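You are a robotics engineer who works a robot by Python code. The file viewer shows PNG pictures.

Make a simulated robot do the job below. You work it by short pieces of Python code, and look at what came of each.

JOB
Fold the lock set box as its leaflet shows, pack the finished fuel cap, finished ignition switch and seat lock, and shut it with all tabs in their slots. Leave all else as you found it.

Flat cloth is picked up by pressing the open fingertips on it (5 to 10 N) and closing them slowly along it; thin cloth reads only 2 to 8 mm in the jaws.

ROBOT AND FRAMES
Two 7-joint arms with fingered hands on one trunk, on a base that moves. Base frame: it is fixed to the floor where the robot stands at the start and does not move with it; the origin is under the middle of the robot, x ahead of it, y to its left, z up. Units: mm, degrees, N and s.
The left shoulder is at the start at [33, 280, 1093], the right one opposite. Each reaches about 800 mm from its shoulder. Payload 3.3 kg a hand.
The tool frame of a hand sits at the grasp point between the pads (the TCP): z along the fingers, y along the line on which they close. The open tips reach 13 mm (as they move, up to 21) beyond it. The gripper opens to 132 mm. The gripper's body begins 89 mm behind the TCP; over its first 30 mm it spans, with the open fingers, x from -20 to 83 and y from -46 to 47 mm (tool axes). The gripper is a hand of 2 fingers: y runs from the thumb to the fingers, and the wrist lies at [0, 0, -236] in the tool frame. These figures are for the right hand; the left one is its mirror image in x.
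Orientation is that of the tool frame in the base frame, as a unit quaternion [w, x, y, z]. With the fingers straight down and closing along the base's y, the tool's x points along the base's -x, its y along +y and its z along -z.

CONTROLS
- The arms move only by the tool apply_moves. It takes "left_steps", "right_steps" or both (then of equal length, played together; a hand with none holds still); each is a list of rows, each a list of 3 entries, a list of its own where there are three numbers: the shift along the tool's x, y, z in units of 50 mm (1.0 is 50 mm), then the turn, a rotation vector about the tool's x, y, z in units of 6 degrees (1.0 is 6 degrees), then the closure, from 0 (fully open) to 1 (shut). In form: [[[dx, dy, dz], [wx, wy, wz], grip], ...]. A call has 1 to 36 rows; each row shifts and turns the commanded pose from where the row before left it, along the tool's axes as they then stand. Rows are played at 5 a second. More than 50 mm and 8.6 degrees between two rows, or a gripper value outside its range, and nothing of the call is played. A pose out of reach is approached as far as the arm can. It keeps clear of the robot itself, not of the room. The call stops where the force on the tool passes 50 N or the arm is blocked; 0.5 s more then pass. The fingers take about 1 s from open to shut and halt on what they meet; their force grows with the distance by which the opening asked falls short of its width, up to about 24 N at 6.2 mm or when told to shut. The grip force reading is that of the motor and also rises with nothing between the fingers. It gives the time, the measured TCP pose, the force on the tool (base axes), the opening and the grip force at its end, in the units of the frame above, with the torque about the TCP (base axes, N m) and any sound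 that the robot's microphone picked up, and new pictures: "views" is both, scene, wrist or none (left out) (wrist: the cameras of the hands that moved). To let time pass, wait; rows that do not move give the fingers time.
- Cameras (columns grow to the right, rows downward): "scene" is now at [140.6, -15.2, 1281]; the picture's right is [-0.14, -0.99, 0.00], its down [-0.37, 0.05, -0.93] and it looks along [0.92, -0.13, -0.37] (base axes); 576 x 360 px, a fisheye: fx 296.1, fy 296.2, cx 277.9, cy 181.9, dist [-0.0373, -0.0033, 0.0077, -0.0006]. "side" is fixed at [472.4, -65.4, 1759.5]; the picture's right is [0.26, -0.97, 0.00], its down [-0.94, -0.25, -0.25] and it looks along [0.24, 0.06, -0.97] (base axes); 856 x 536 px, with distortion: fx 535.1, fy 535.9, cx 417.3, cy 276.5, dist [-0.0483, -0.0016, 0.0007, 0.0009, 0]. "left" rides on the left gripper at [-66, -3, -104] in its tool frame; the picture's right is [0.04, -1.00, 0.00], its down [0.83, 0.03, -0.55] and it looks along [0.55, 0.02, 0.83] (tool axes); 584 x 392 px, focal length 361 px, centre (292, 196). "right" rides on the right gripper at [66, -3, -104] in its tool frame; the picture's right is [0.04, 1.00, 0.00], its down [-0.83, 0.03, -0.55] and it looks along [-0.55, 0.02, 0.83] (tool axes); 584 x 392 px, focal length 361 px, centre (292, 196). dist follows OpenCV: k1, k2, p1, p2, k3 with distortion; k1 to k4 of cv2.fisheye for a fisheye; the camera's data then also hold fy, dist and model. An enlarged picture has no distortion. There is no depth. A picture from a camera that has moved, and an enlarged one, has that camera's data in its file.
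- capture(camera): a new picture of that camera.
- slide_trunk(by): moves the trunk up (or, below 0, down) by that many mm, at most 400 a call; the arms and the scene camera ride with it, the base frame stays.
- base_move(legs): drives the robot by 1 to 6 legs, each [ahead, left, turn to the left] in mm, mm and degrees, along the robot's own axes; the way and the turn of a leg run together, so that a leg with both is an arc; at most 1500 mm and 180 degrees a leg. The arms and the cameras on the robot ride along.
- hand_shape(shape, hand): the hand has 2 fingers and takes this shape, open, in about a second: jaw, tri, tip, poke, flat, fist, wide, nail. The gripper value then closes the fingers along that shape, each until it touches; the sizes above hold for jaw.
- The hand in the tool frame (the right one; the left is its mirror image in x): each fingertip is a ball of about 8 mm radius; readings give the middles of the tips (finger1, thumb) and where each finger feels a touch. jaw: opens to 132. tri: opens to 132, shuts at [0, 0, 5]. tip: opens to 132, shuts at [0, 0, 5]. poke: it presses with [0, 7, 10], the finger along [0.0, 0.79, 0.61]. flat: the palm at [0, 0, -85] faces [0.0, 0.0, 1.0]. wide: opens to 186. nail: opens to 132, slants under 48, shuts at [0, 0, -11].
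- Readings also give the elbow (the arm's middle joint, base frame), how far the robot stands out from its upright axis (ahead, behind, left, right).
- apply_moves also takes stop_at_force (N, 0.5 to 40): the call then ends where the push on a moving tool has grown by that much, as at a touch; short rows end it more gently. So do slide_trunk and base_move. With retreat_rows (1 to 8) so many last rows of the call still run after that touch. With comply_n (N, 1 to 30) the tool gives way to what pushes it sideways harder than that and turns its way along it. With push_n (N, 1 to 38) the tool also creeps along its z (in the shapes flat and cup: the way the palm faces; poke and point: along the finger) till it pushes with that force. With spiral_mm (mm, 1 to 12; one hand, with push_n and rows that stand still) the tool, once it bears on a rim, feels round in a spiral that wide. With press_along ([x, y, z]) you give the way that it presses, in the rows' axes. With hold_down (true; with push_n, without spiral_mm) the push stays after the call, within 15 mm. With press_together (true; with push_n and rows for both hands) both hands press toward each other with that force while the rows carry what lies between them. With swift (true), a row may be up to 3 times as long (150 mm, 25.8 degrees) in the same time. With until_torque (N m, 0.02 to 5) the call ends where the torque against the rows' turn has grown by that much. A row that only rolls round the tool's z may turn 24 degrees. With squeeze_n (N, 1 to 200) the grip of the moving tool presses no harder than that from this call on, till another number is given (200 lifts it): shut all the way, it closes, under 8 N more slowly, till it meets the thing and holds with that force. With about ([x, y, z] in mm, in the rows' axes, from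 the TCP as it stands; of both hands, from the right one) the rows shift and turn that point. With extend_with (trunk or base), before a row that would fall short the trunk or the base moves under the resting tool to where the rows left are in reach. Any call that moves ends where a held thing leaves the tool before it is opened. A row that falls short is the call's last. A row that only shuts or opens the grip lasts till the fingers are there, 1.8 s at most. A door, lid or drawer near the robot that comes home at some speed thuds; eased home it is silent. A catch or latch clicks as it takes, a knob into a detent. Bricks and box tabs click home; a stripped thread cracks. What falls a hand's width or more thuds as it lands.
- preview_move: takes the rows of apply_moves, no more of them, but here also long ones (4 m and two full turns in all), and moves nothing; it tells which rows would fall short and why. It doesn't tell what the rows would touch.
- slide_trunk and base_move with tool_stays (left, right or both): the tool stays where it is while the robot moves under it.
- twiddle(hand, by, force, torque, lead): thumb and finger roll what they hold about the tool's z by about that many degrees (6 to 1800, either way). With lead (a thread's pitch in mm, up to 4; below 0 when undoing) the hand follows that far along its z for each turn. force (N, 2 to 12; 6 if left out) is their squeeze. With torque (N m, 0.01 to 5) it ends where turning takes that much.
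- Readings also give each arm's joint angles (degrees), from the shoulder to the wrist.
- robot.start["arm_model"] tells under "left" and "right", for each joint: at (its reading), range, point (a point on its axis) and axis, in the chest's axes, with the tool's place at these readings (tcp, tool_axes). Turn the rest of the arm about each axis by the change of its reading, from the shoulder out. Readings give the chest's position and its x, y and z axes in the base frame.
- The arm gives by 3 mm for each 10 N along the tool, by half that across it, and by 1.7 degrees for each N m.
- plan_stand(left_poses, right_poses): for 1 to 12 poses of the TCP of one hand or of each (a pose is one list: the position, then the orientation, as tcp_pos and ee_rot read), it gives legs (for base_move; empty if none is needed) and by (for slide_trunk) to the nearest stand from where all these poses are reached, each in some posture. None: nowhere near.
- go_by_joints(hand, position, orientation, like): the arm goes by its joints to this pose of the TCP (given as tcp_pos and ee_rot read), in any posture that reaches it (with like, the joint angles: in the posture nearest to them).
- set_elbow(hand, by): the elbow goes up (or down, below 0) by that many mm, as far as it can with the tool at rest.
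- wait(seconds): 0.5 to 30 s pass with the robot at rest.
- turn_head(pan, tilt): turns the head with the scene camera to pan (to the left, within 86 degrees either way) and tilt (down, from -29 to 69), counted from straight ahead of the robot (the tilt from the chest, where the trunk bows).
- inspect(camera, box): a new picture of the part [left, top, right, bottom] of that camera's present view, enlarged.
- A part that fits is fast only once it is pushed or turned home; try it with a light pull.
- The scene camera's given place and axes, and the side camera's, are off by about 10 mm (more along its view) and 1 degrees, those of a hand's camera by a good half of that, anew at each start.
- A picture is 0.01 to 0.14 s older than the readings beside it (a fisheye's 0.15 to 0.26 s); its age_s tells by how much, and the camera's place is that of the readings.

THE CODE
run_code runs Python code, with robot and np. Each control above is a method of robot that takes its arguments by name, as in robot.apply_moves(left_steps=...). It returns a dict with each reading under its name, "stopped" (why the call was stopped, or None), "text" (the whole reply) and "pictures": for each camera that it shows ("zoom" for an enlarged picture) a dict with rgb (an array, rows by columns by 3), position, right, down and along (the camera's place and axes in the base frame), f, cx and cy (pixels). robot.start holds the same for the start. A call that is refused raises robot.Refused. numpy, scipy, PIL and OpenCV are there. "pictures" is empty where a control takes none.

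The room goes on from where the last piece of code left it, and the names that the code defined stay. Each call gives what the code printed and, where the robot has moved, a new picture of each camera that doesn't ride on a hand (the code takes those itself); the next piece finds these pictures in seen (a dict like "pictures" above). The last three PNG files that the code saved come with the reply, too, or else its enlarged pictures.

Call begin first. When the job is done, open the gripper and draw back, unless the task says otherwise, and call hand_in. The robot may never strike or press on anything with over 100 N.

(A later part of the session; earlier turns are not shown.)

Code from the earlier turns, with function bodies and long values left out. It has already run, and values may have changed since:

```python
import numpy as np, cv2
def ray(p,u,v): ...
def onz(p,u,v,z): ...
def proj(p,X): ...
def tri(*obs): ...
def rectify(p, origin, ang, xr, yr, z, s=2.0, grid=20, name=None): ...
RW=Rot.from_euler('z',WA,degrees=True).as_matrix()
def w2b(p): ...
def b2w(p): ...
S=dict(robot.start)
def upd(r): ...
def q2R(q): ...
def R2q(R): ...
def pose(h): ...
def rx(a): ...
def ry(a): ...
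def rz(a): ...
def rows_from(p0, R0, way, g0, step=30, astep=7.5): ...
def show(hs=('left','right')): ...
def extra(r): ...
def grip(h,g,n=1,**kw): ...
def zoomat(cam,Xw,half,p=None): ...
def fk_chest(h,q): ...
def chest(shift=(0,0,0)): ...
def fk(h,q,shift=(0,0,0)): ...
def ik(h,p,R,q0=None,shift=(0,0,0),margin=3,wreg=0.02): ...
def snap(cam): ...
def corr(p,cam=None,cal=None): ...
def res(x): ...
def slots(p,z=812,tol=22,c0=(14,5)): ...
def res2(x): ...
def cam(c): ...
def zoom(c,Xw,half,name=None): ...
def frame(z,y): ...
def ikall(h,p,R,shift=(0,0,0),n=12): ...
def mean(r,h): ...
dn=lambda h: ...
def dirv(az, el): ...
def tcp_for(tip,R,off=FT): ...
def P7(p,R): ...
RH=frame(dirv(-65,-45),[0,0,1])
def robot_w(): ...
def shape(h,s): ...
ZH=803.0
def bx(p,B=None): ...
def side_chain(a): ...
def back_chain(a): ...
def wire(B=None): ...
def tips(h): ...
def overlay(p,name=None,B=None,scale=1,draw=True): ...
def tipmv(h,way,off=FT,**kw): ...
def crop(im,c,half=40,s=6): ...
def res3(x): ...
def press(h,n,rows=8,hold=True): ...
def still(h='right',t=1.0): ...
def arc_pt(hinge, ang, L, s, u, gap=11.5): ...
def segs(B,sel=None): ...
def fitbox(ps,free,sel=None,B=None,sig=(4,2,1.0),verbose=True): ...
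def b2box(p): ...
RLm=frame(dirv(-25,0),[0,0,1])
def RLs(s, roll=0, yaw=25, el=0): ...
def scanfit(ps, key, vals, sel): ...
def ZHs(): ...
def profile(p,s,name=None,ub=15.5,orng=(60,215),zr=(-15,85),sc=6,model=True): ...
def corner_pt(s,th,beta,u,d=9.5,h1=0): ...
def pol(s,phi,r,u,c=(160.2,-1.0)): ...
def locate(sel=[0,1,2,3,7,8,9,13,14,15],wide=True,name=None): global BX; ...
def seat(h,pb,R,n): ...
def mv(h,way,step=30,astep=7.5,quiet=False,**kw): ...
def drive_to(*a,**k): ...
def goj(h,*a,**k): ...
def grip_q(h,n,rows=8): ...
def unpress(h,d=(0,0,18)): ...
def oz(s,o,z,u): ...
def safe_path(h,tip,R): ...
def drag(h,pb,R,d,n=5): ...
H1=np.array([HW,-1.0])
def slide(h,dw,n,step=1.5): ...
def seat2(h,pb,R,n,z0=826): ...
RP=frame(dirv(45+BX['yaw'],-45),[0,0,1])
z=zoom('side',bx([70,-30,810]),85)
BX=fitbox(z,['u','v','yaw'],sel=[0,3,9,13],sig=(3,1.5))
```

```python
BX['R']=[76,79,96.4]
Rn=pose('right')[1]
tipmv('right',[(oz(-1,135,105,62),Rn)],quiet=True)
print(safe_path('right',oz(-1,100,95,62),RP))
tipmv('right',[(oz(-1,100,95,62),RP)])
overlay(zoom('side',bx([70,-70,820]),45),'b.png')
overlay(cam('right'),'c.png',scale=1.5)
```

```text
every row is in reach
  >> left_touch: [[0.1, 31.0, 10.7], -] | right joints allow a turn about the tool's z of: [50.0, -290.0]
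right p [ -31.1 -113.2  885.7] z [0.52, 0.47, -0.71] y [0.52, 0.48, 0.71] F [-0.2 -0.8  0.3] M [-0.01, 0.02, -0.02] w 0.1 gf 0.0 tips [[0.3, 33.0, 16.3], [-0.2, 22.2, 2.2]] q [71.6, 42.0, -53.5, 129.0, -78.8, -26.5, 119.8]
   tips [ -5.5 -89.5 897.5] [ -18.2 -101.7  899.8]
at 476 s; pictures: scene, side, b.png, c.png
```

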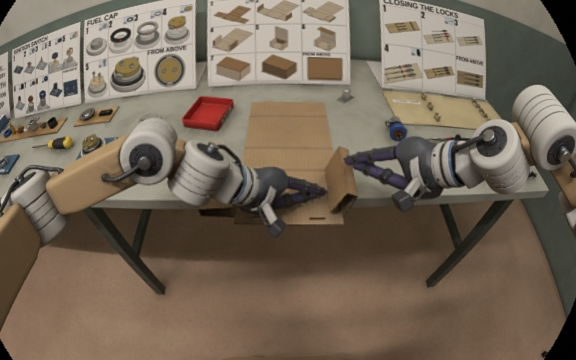

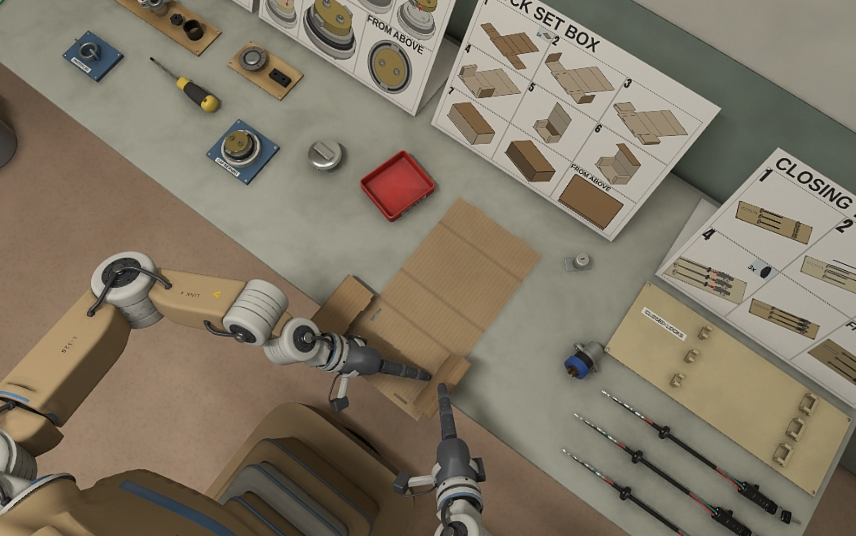

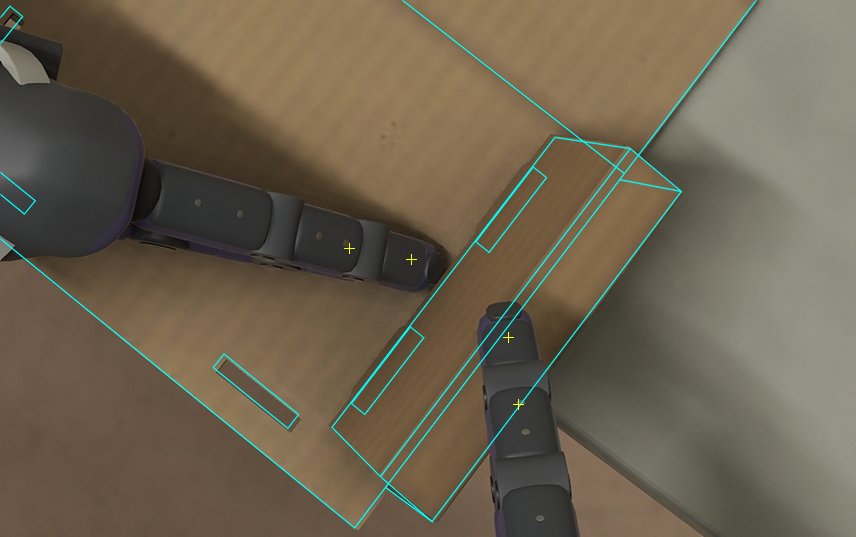

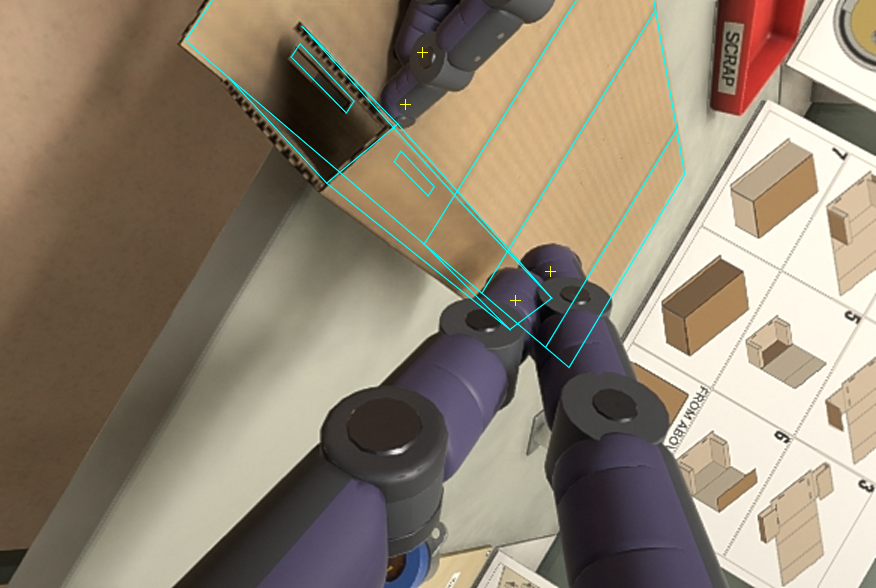

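```python
def heard(r): return [l for l in r['text'].split('\n') if 'heard' in l]
def stepto(h,tip,R,step=2):
    r=tipmv(h,(tip,R),quiet=True,step=step);print('  ',b2box(tips(h)[0])-[0,0,ZH],'F',RW.T@np.array(S[h+'_force']),heard(r));return r
tipmv('right',[(oz(-1,105,79,66),RP)],quiet=True)
for o,z_ in((104,75),(102,72.5),(96,72),(90,71.5)):
    r=stepto('right',oz(-1,o,z_,66),RP)
BX['R']=[87,81,98]
overlay(zoom('side',bx([70,-70,820]),45),'b.png')
profile(cam('right'),-1,'a.png',orng=(40,160),sc=7)
```

```text
[  65.9 -104.2   76.3] F [-0.3 -0.2  0.3] []
   [  66.7 -101.9   70.9] F [-0.1 -0.1  0.7] []
   [ 66.5 -95.7  72.7] F [-0.  -0.5 -0.4] []
   [ 65.5 -89.4  72.4] F [ 0.4 -0.2  0.9] []
at 481 s; pictures: scene, side, b.png, a.png
```

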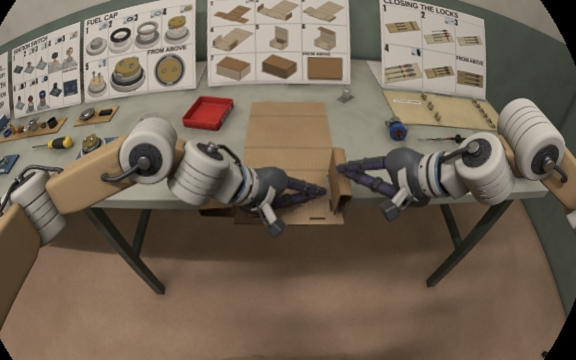

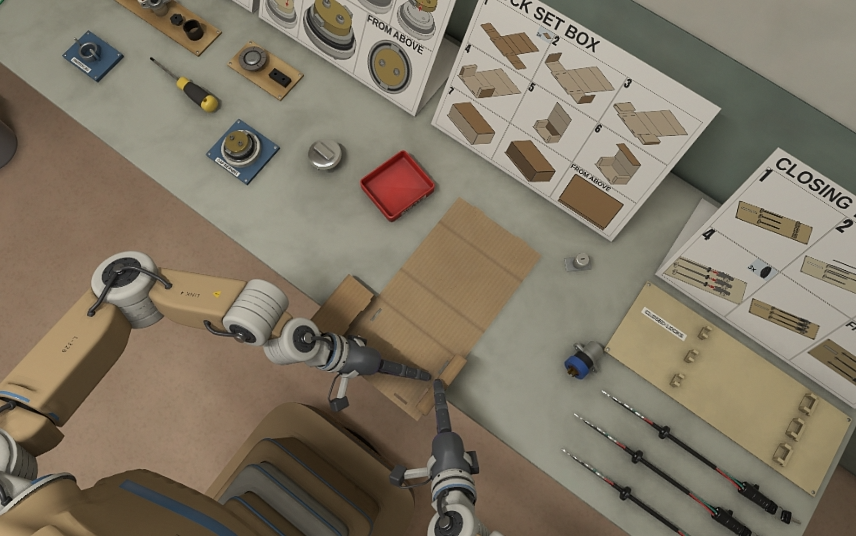

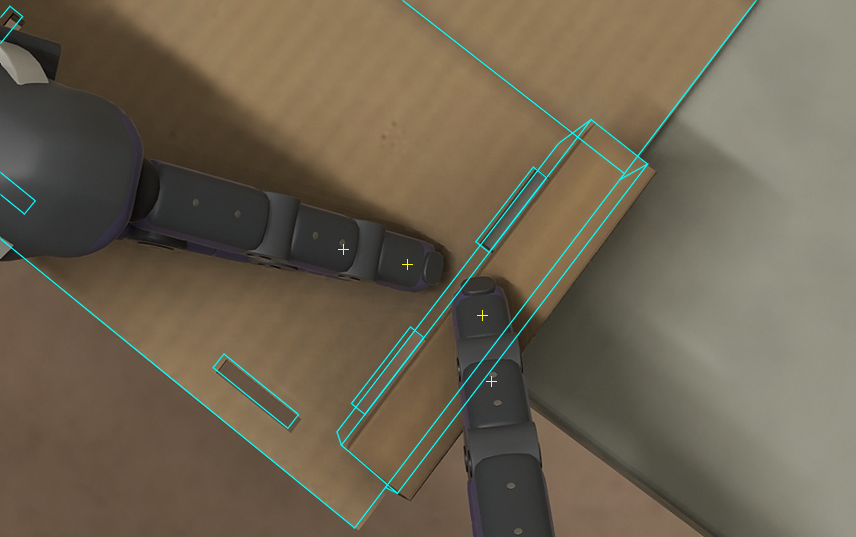

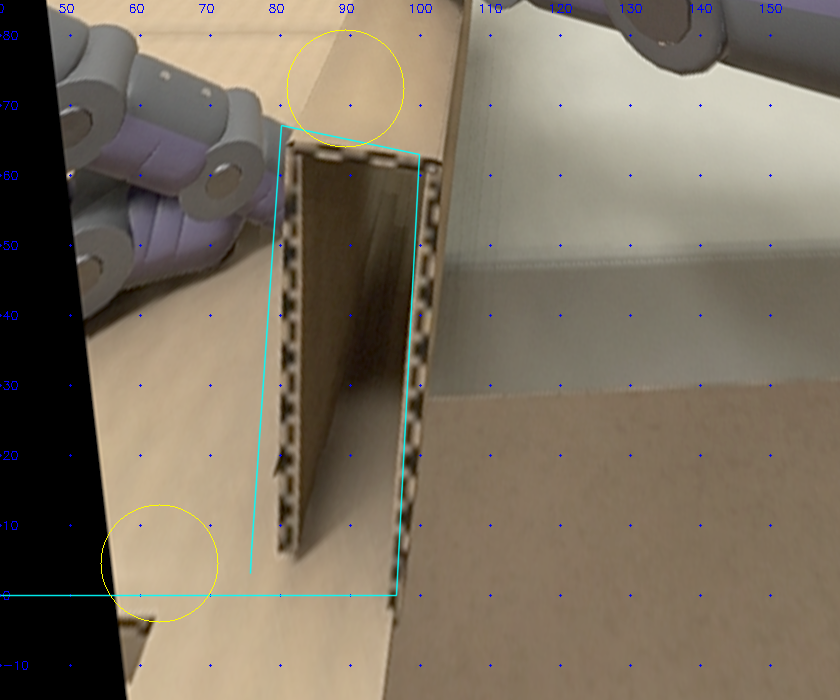

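```python
for o,z_ in((87.5,72),(85,72)):
    r=stepto('right',oz(-1,o,z_,66),RP)
BX['R']=[90,83,97]
overlay(zoom('left',bx([50,-76,805]),100),'b.png',draw=False)
profile(cam('right'),-1,'a.png',orng=(40,160),sc=7)
```

```text
[ 65.  -88.1  72. ] F [-0.9 -0.2  1.6] []
   [ 65.8 -84.3  70.8] F [-0.5 -0.3  1.6] []
at 483 s; pictures: scene, side, b.png, a.png
```

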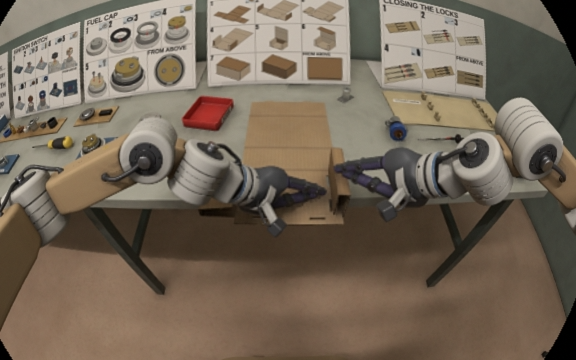

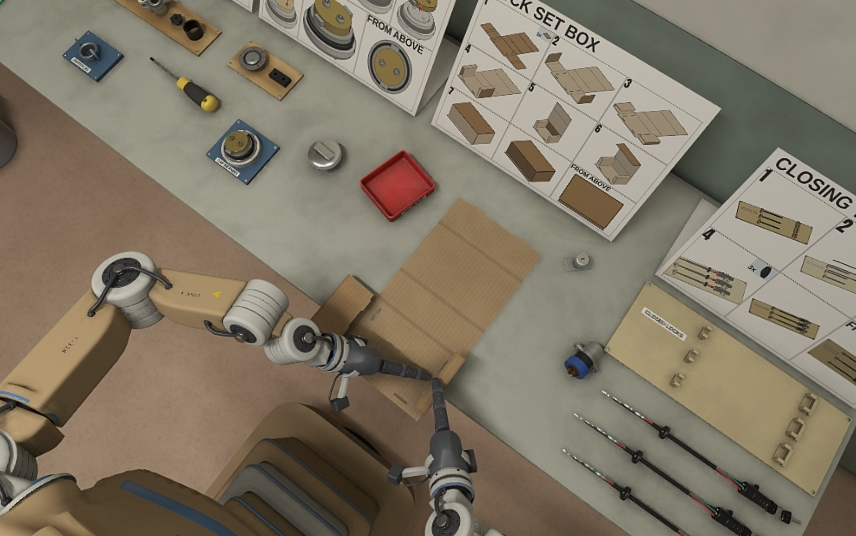

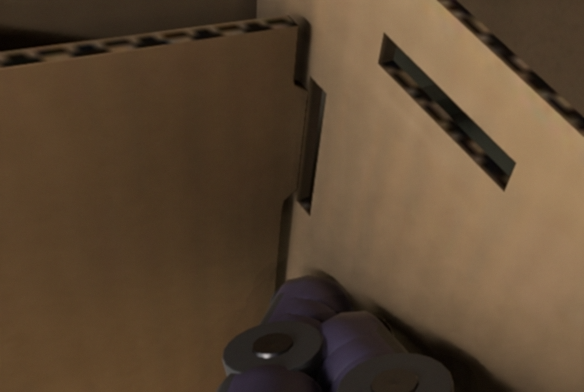

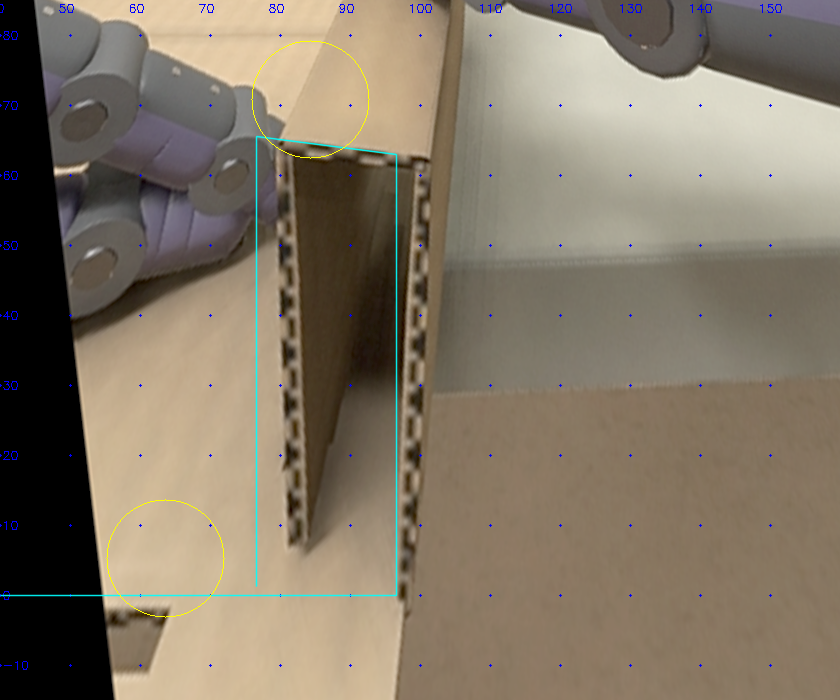

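```python
for o,z_ in((84,73),(83,73.5)):
    r=stepto('right',oz(-1,o,z_,66),RP)
    if heard(r): break
overlay(zoom('left',bx([50,-76,805]),100),'b.png',draw=False)
profile(cam('right'),-1,'a.png',orng=(40,160),sc=7)
```

```text
[ 66.2 -83.   73. ] F [-0.1 -0.3  0. ] []
   [ 65.1 -83.6  74.6] F [ 0.2 -0.  -0.8] []
at 484 s; pictures: scene, side, b.png, a.png
```

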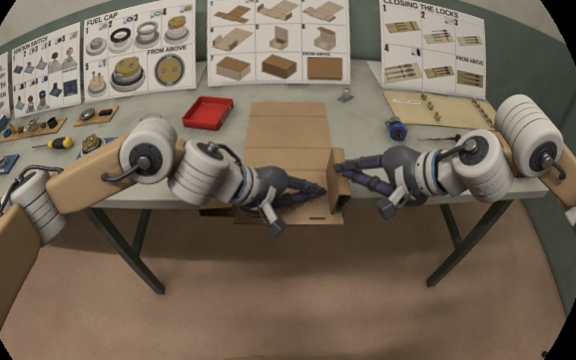

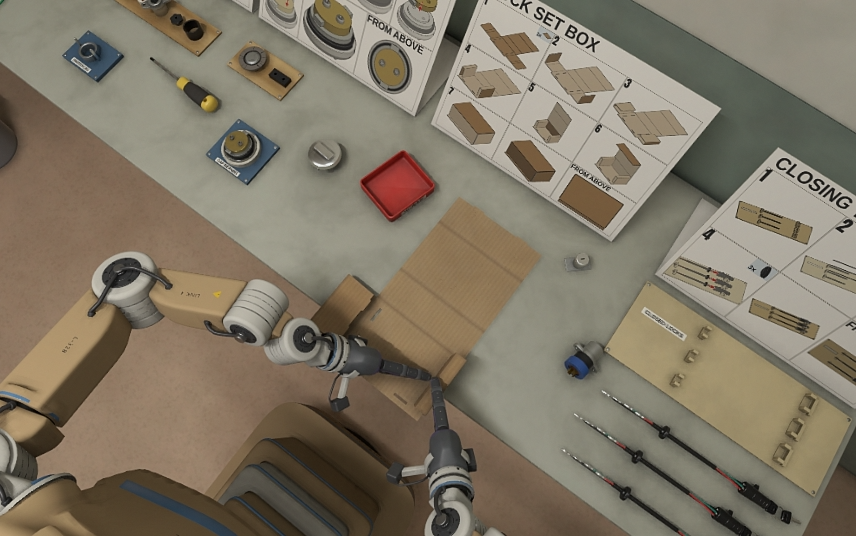

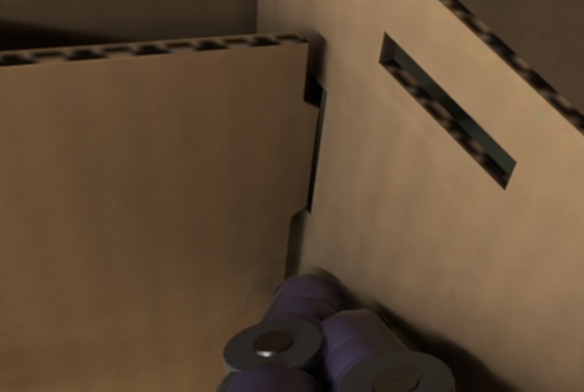

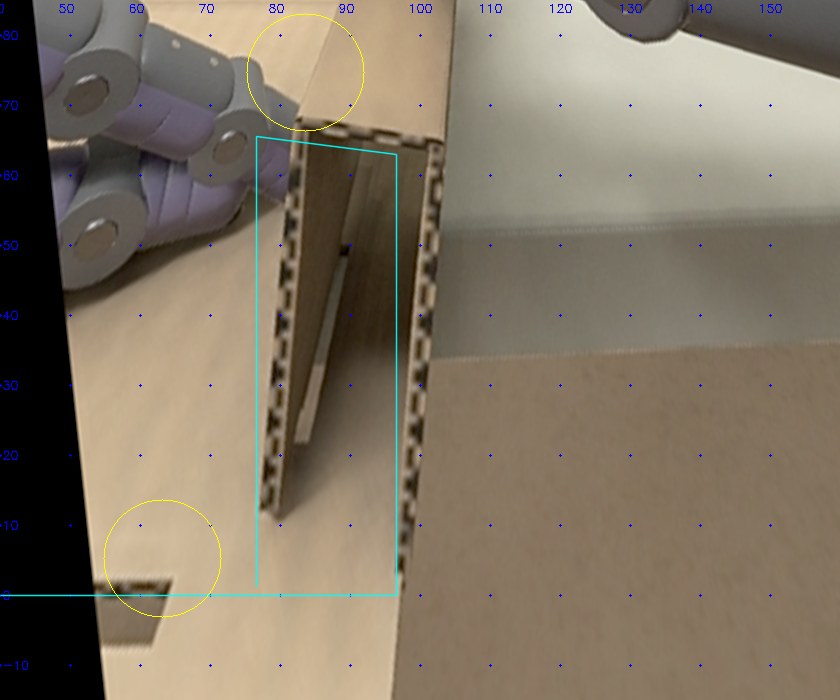

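```python
stepto('right',oz(-1,90,82,66),RP,step=5);stepto('right',oz(-1,106,82,66),RP,step=10)
BX['R']=[80,80,97]
profile(cam('right'),-1,'a.png',orng=(40,160),sc=7)
overlay(zoom('side',bx([70,-70,820]),45),'b.png')
```

```text
[ 64.6 -92.2  80.8] F [-0.9 -0.7 -0.9] []
   [  65.2 -105.3   82.9] F [-0.3 -1.3  0.2] []
at 486 s; pictures: scene, side, a.png, b.png
```

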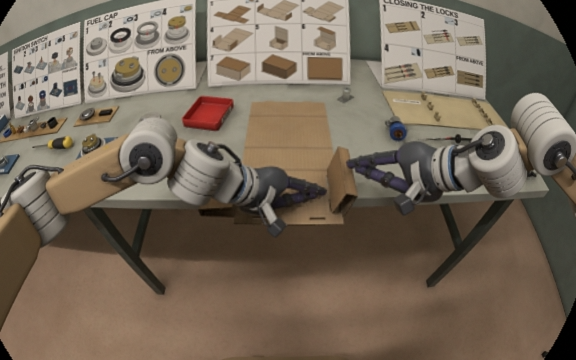

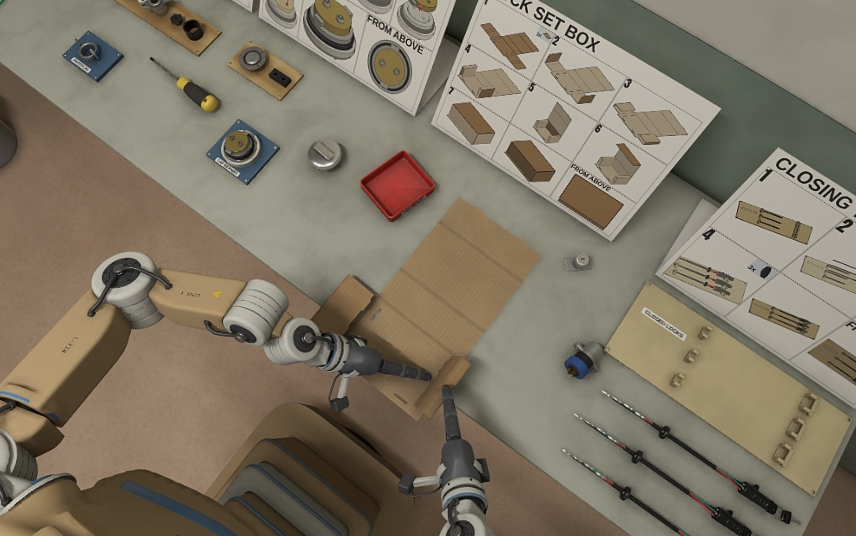

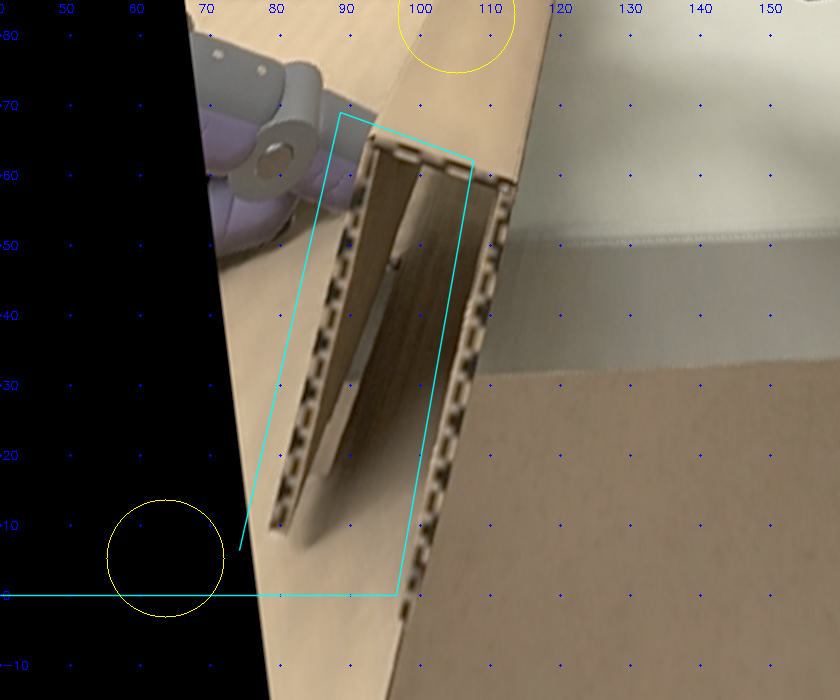

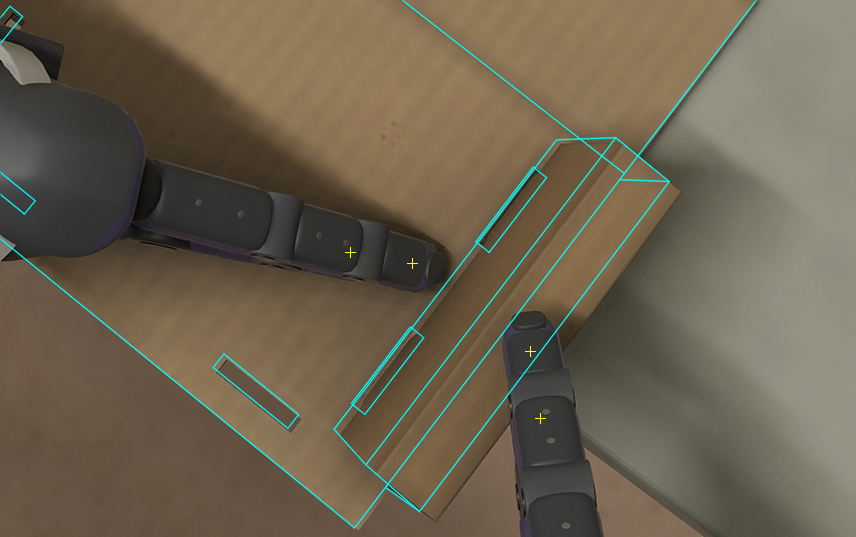

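```python
tipmv('right',[(oz(-1,132,80,66),RP),(arc_pt(H1,70,50,-1,66,gap=12),RP)],quiet=True)
for a in (76,81,85,87,89,91,93,95):
    r=stepto('right',arc_pt(H1,a,50,-1,66,gap=11),RP)
    if heard(r): break
BX['R']=[90,90,90]
overlay(zoom('left',bx([50,-76,805]),100),'b.png',draw=False)
profile(cam('right'),-1,'a.png',orng=(40,160),sc=7)
```

```text
[  66.9 -118.1   46.1] F [ 0.2 -0.9 -0.5] []
   [  65.9 -116.2   47.9] F [-1.2 -0.3 -0.5] []
   [  64.8 -110.7   48. ] F [ 0.5 -0.9  0.9] []
   [  65.8 -110.3   49.7] F [-0.9 -0.9  0. ] []
   [  66.8 -108.2   48.7] F [ 0.2 -1.1 -0.8] []
   [  64.8 -106.7   49.4] F [-1.3 -1.8  1. ] ['heard: click, click']
at 492 s; pictures: scene, side, b.png, a.png
```

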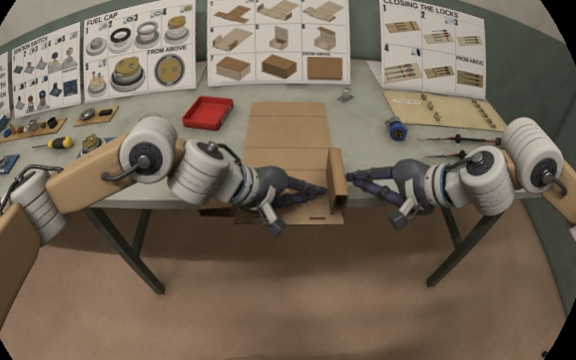

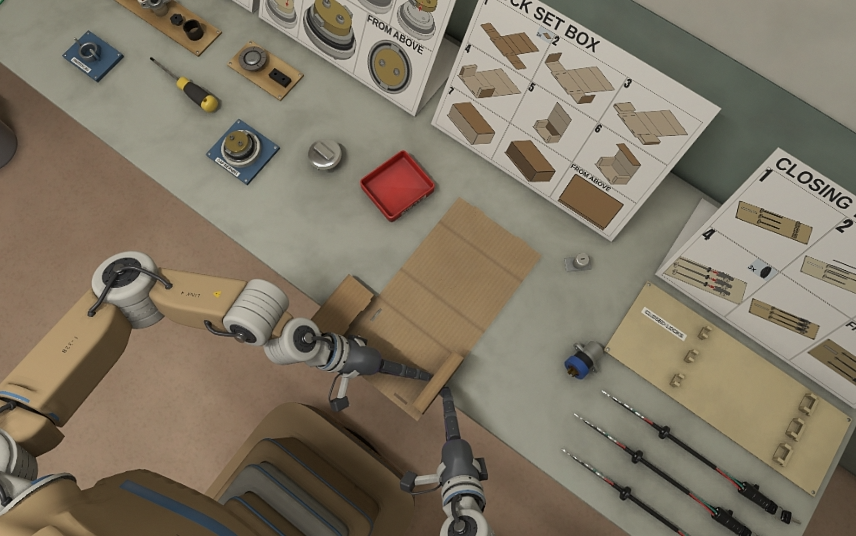

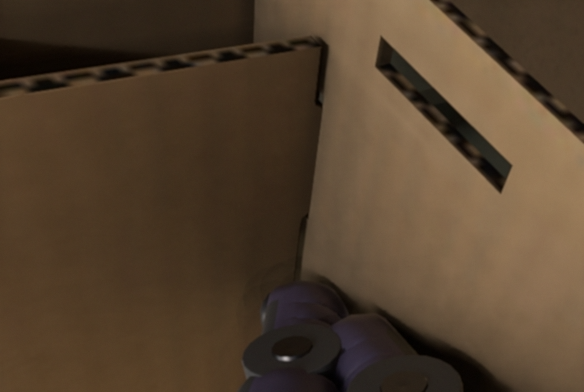

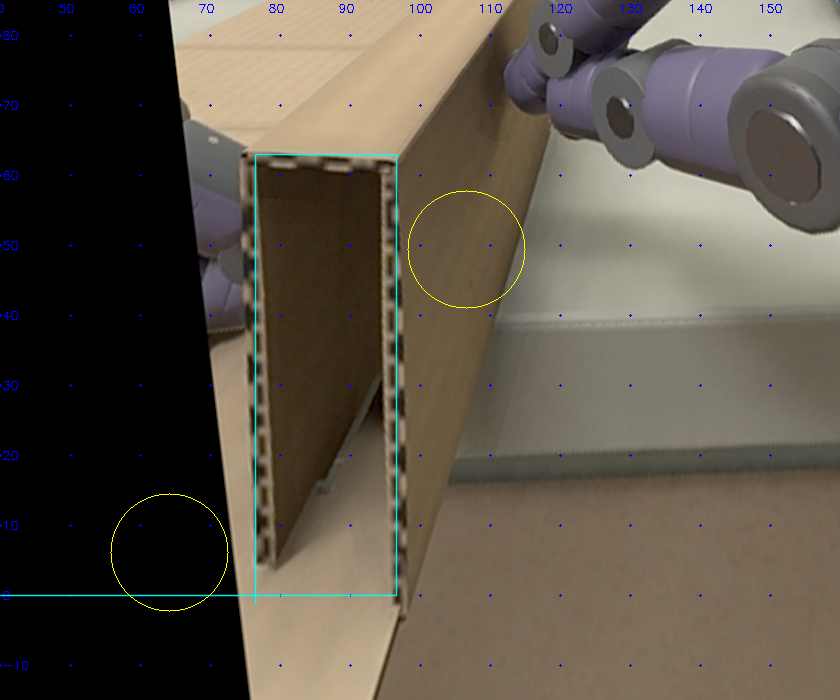

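```python
r=tipmv('right',[(oz(-1,130,52,66),RP),(oz(-1,170,110,66),RP)],quiet=True);print(heard(r))
unpress('left',(0,4,16))
tipmv('left',[(bx([72,-30,850]),RH),(bx([72,10,900]),RH)],quiet=True)
BX['R']=[91,88,92]
z=locate(wide=False,name='b.png')
```

```text
[]
fit {'u': -66.2, 'v': 11.0, 'yaw': -2.0, 'R': [91, 88, 92], 'L': [0, 92, 83], 'B': [0, 0, 0]}
at 495 s; pictures: scene, side, b.png
```

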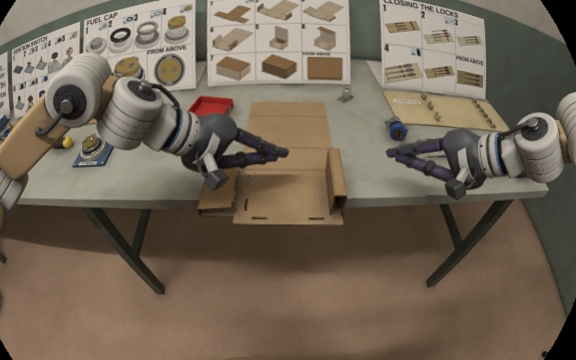

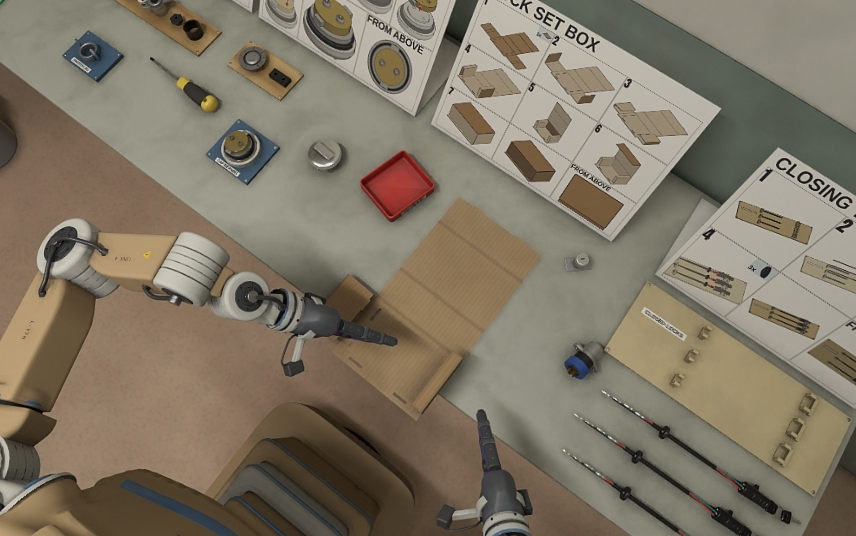

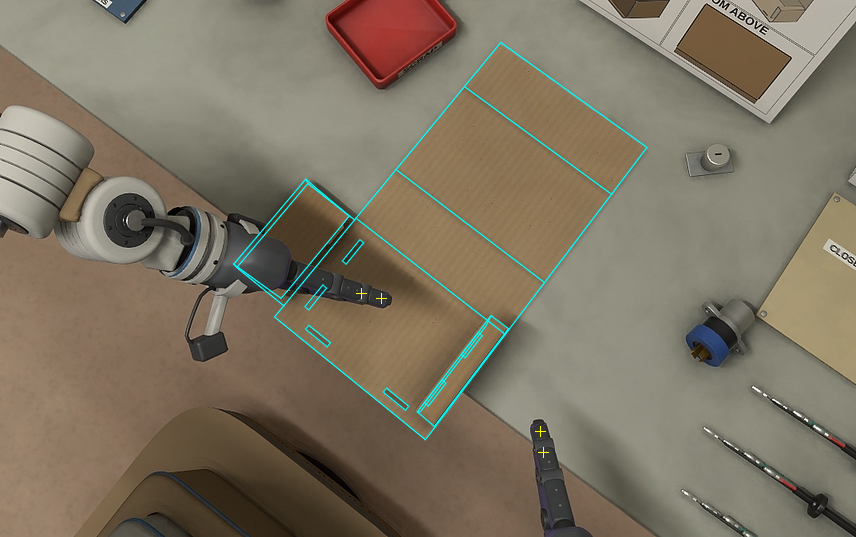

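```python
tipmv('left',(bx([40,60,930]),RH),quiet=True)
drive_to(-700,100)
RH2=frame(dirv(45,-55),[0,0,1])
goj('left',tcp_for([-330,260,860],RLm),RLm,like=[-8,28,-50,112,30,5,10])
goj('right',tcp_for([-220,40,930],RH2),RH2,like=[75,25,-70,103,-55,-19,100])
drive_to(-490,100)
tipmv('left',(oz(1,185,45,-20),RLs(1,0,30)))
profile(cam('left'),1,'a.png')
```

```text
robot [-701.3  102.4   -0.6]
left p [-344.9  267.3  828. ] z [0.91, -0.42, -0.0] y [0.0, 0.0, 1.0] F [-0.2 -0.7 -0.4] M [-0.0, -0.04, 0.01] w 0.3 gf 0.1 tips [[-0.1, 33.5, 16.3], [0.2, 21.8, 2.4]] q [-27.4, 33.5, -30.7, 131.9, 19.3, -0.9, 8.5]
right p [-244.6   14.9  924.4] z [0.41, 0.41, -0.82] y [0.58, 0.57, 0.58] F [ 0.3 -0.6 -0.2] M [-0.0, -0.04, -0.03] w 0.1 gf 0.1 tips [[0.3, 33.0, 16.3], [-0.2, 22.2, 2.2]] q [104.4, 29.7, -80.3, 113.1, -72.7, -7.9, 129.0]
robot [-490.2   95.2   -0.8]
  >> left joints allow a turn about the tool's z of: [190.0, -170.0]
left p [-94.4 205.5 815.8] z [0.85, -0.53, 0.0] y [-0.0, 0.0, 1.0] F [-0.7  0.3  0.6] M [0.01, 0.03, 0.0] w 0.3 gf 0.1 tips [[-0.1, 33.5, 16.3], [0.2, 21.8, 2.4]] q [-13.0, 28.1, -35.6, 122.1, 11.6, -3.8, 10.9]
   tips [-80.6 196.9 849.3] [-92.3 204.5 837.6]
at 509 s; pictures: scene, side, a.png
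```

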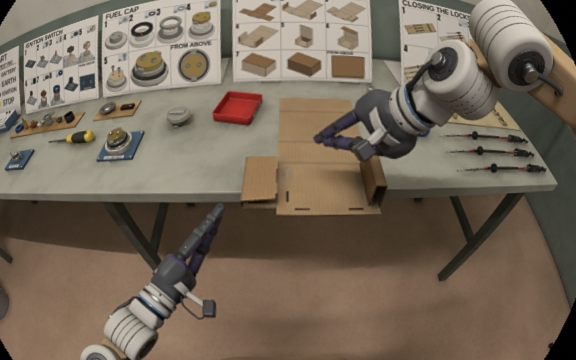

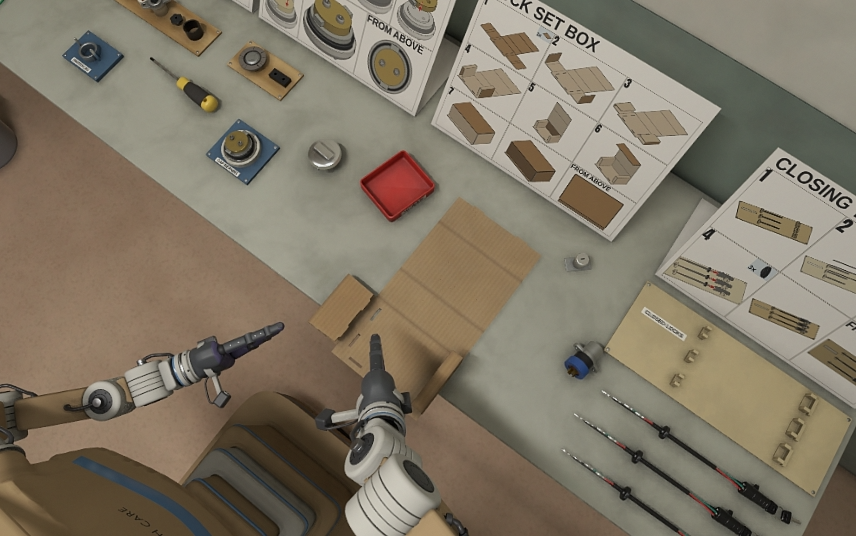

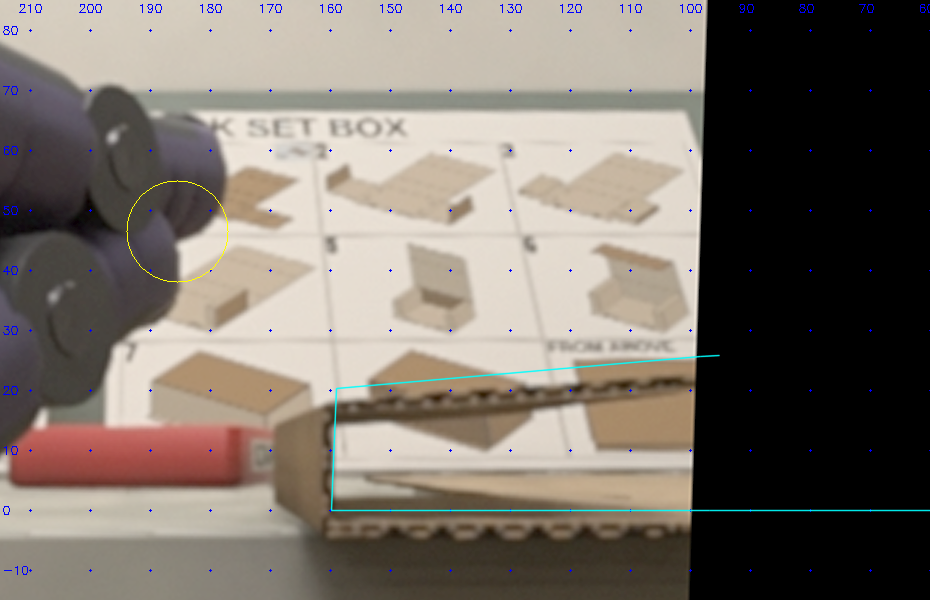

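```python
tipmv('right',[(oz(1,110,60,75),RH2),(oz(1,110,36,75),RH2)],quiet=True)
stepto('right',oz(1,109,20,75),RH2,step=4)
stepto('right',oz(1,108,14,75),RH2,step=3)
profile(cam('left'),1,'b.png')
still(t=3)
stepto('right',oz(1,110,45,75),RH2,step=4)
profile(cam('left'),1,'a.png')
```

```text
[ 73.  109.1  22.4] F [0.3 0.4 0.9] []
   [ 74.3 109.   15.4] F [0.7 0.1 0.3] []
    left meanF [0.05, 0.1, 0.1] tip [-80.5 197.9 849. ] 
    right meanF [0.07, 0.24, 0.33] tip [ 11.9 117.2 818.6] 
   [ 74.3 109.5  45.4] F [ 0.5 -0.5 -1. ] []
at 518 s; pictures: scene, side, b.png, a.png
```

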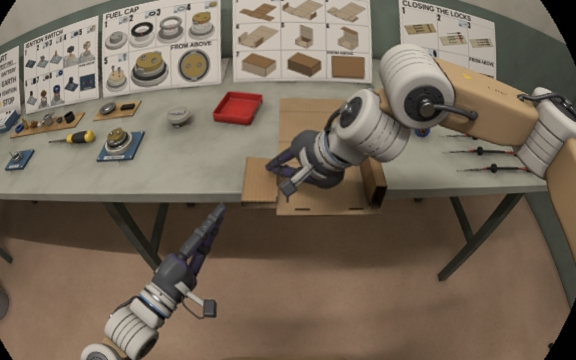

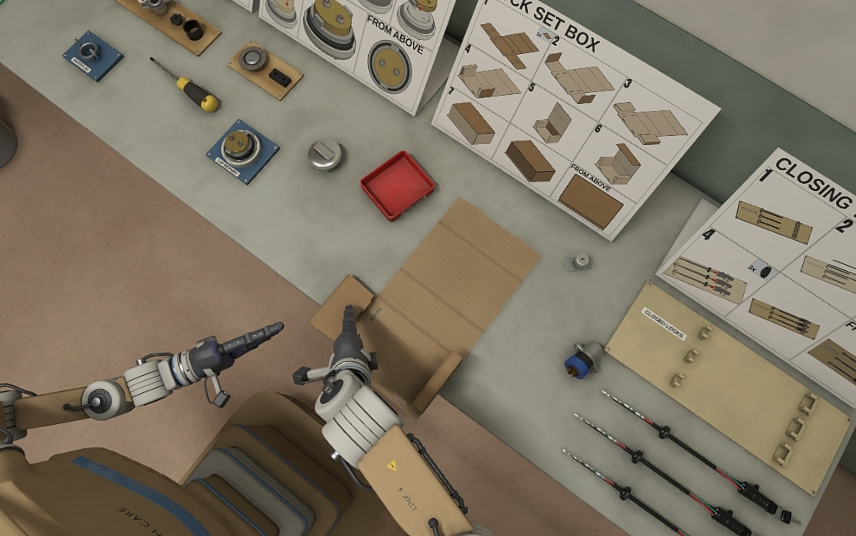

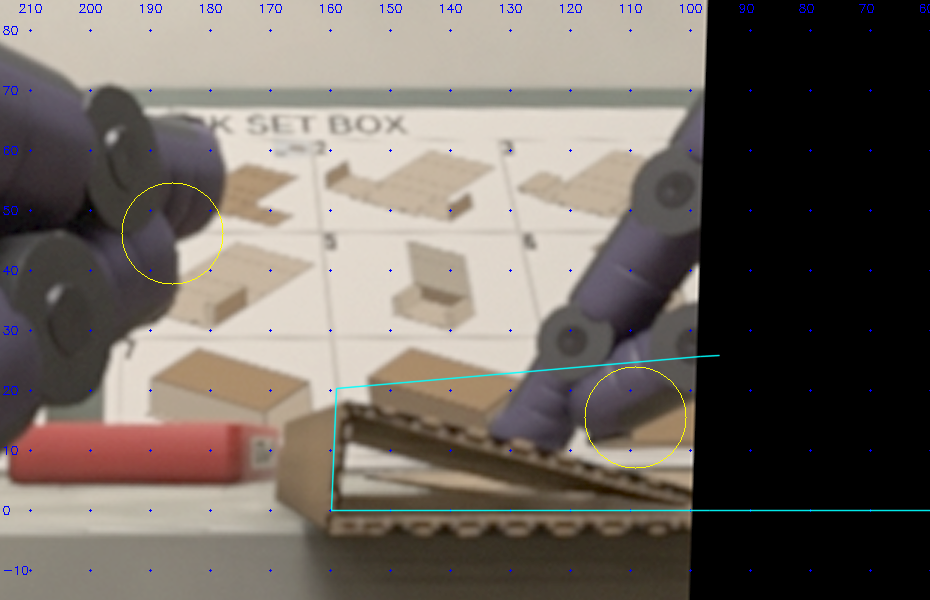

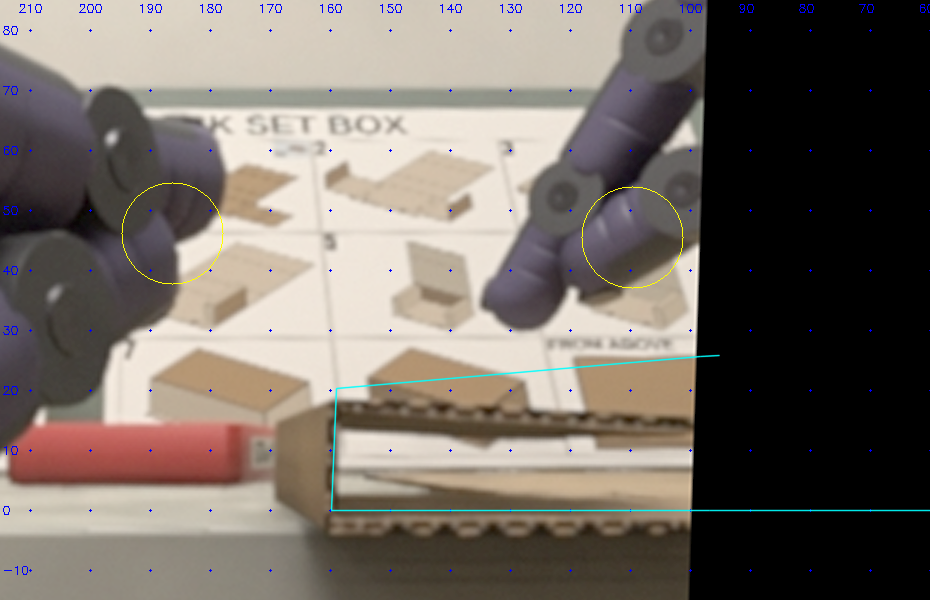

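```python
BX['L']=[0,92,90.7]
tipmv('left',(oz(1,160,45,-20),RLs(1,0,30)),quiet=True)
tipmv('right',[(oz(1,80,40,70),RH2),(oz(1,82,11,70),RH2)],quiet=True)
stepto('right',oz(1,92,10,70),RH2,step=3)
profile(cam('left'),1,'b.png',orng=(60,180),zr=(-10,50),sc=8)
stepto('right',oz(1,94,14,70),RH2,step=2)
profile(cam('left'),1,'a.png',orng=(60,180),zr=(-10,50),sc=8)
```

```text
[70.1 92.5 10.1] F [-0.3  0.3 -0.7] []
   [68.7 94.9 14. ] F [-0.4  0.2  0.6] []
at 522 s; pictures: scene, side, b.png, a.png
```

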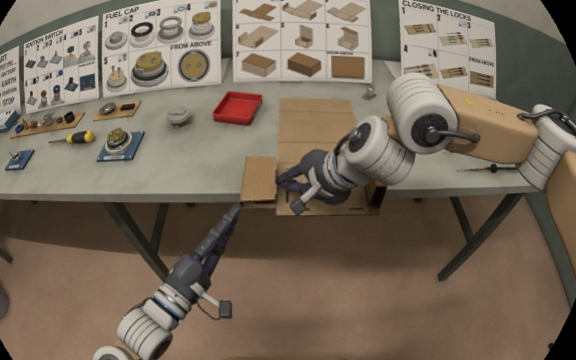

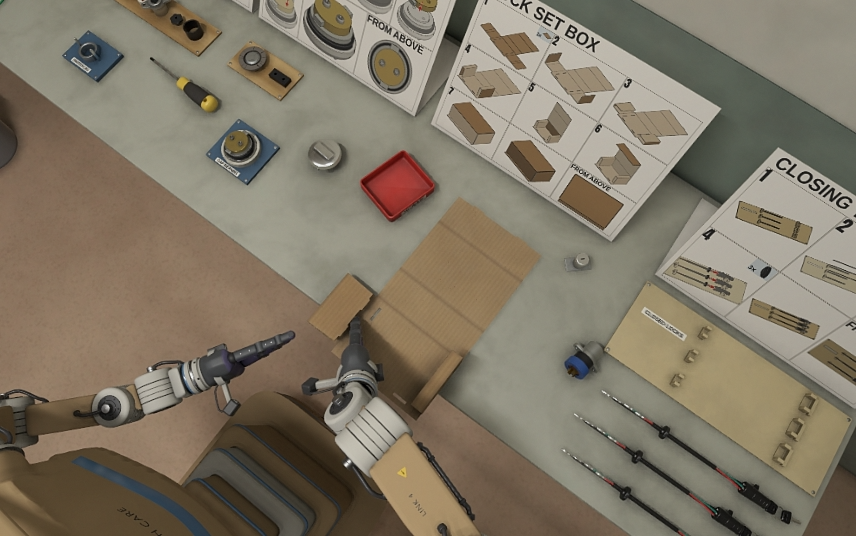

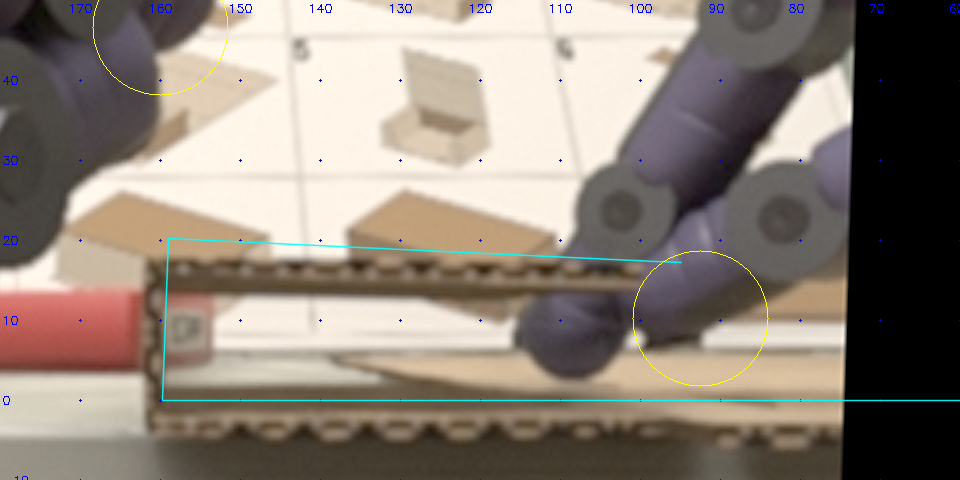

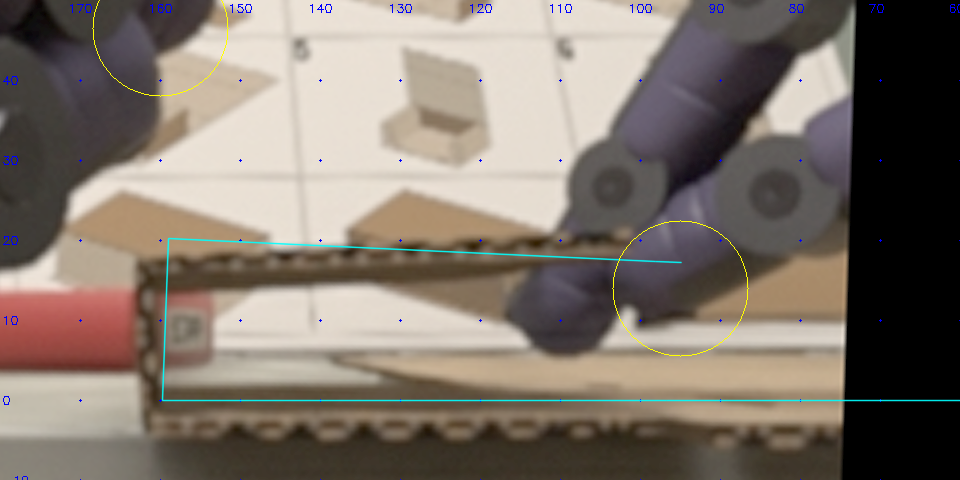

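```python
stepto('right',oz(1,80,12,70),RH2,step=3)
stepto('right',oz(1,60,22,70),RH2,step=8)
profile(cam('left'),1,'a.png',orng=(60,180),zr=(-10,50),sc=8)
z=zoom('side',bx([70,0,810]),95)
BX=fitbox(z,['u','v','yaw'],sel=[0,1,2,4,13],sig=(3,1.5));overlay(z,'b.png')
```

```text
[70.2 79.6 11.7] F [-0.8  0.3 -0.2] []
   [69.  60.7 22.5] F [ 0.2  0.2 -0.6] []
fit {'u': -65.7, 'v': 11.1, 'yaw': -2.0, 'R': [91, 88, 92], 'L': [0.0, 92.0, 90.7], 'B': [0, 0, 0]}
at 525 s; pictures: scene, side, a.png, b.png
```

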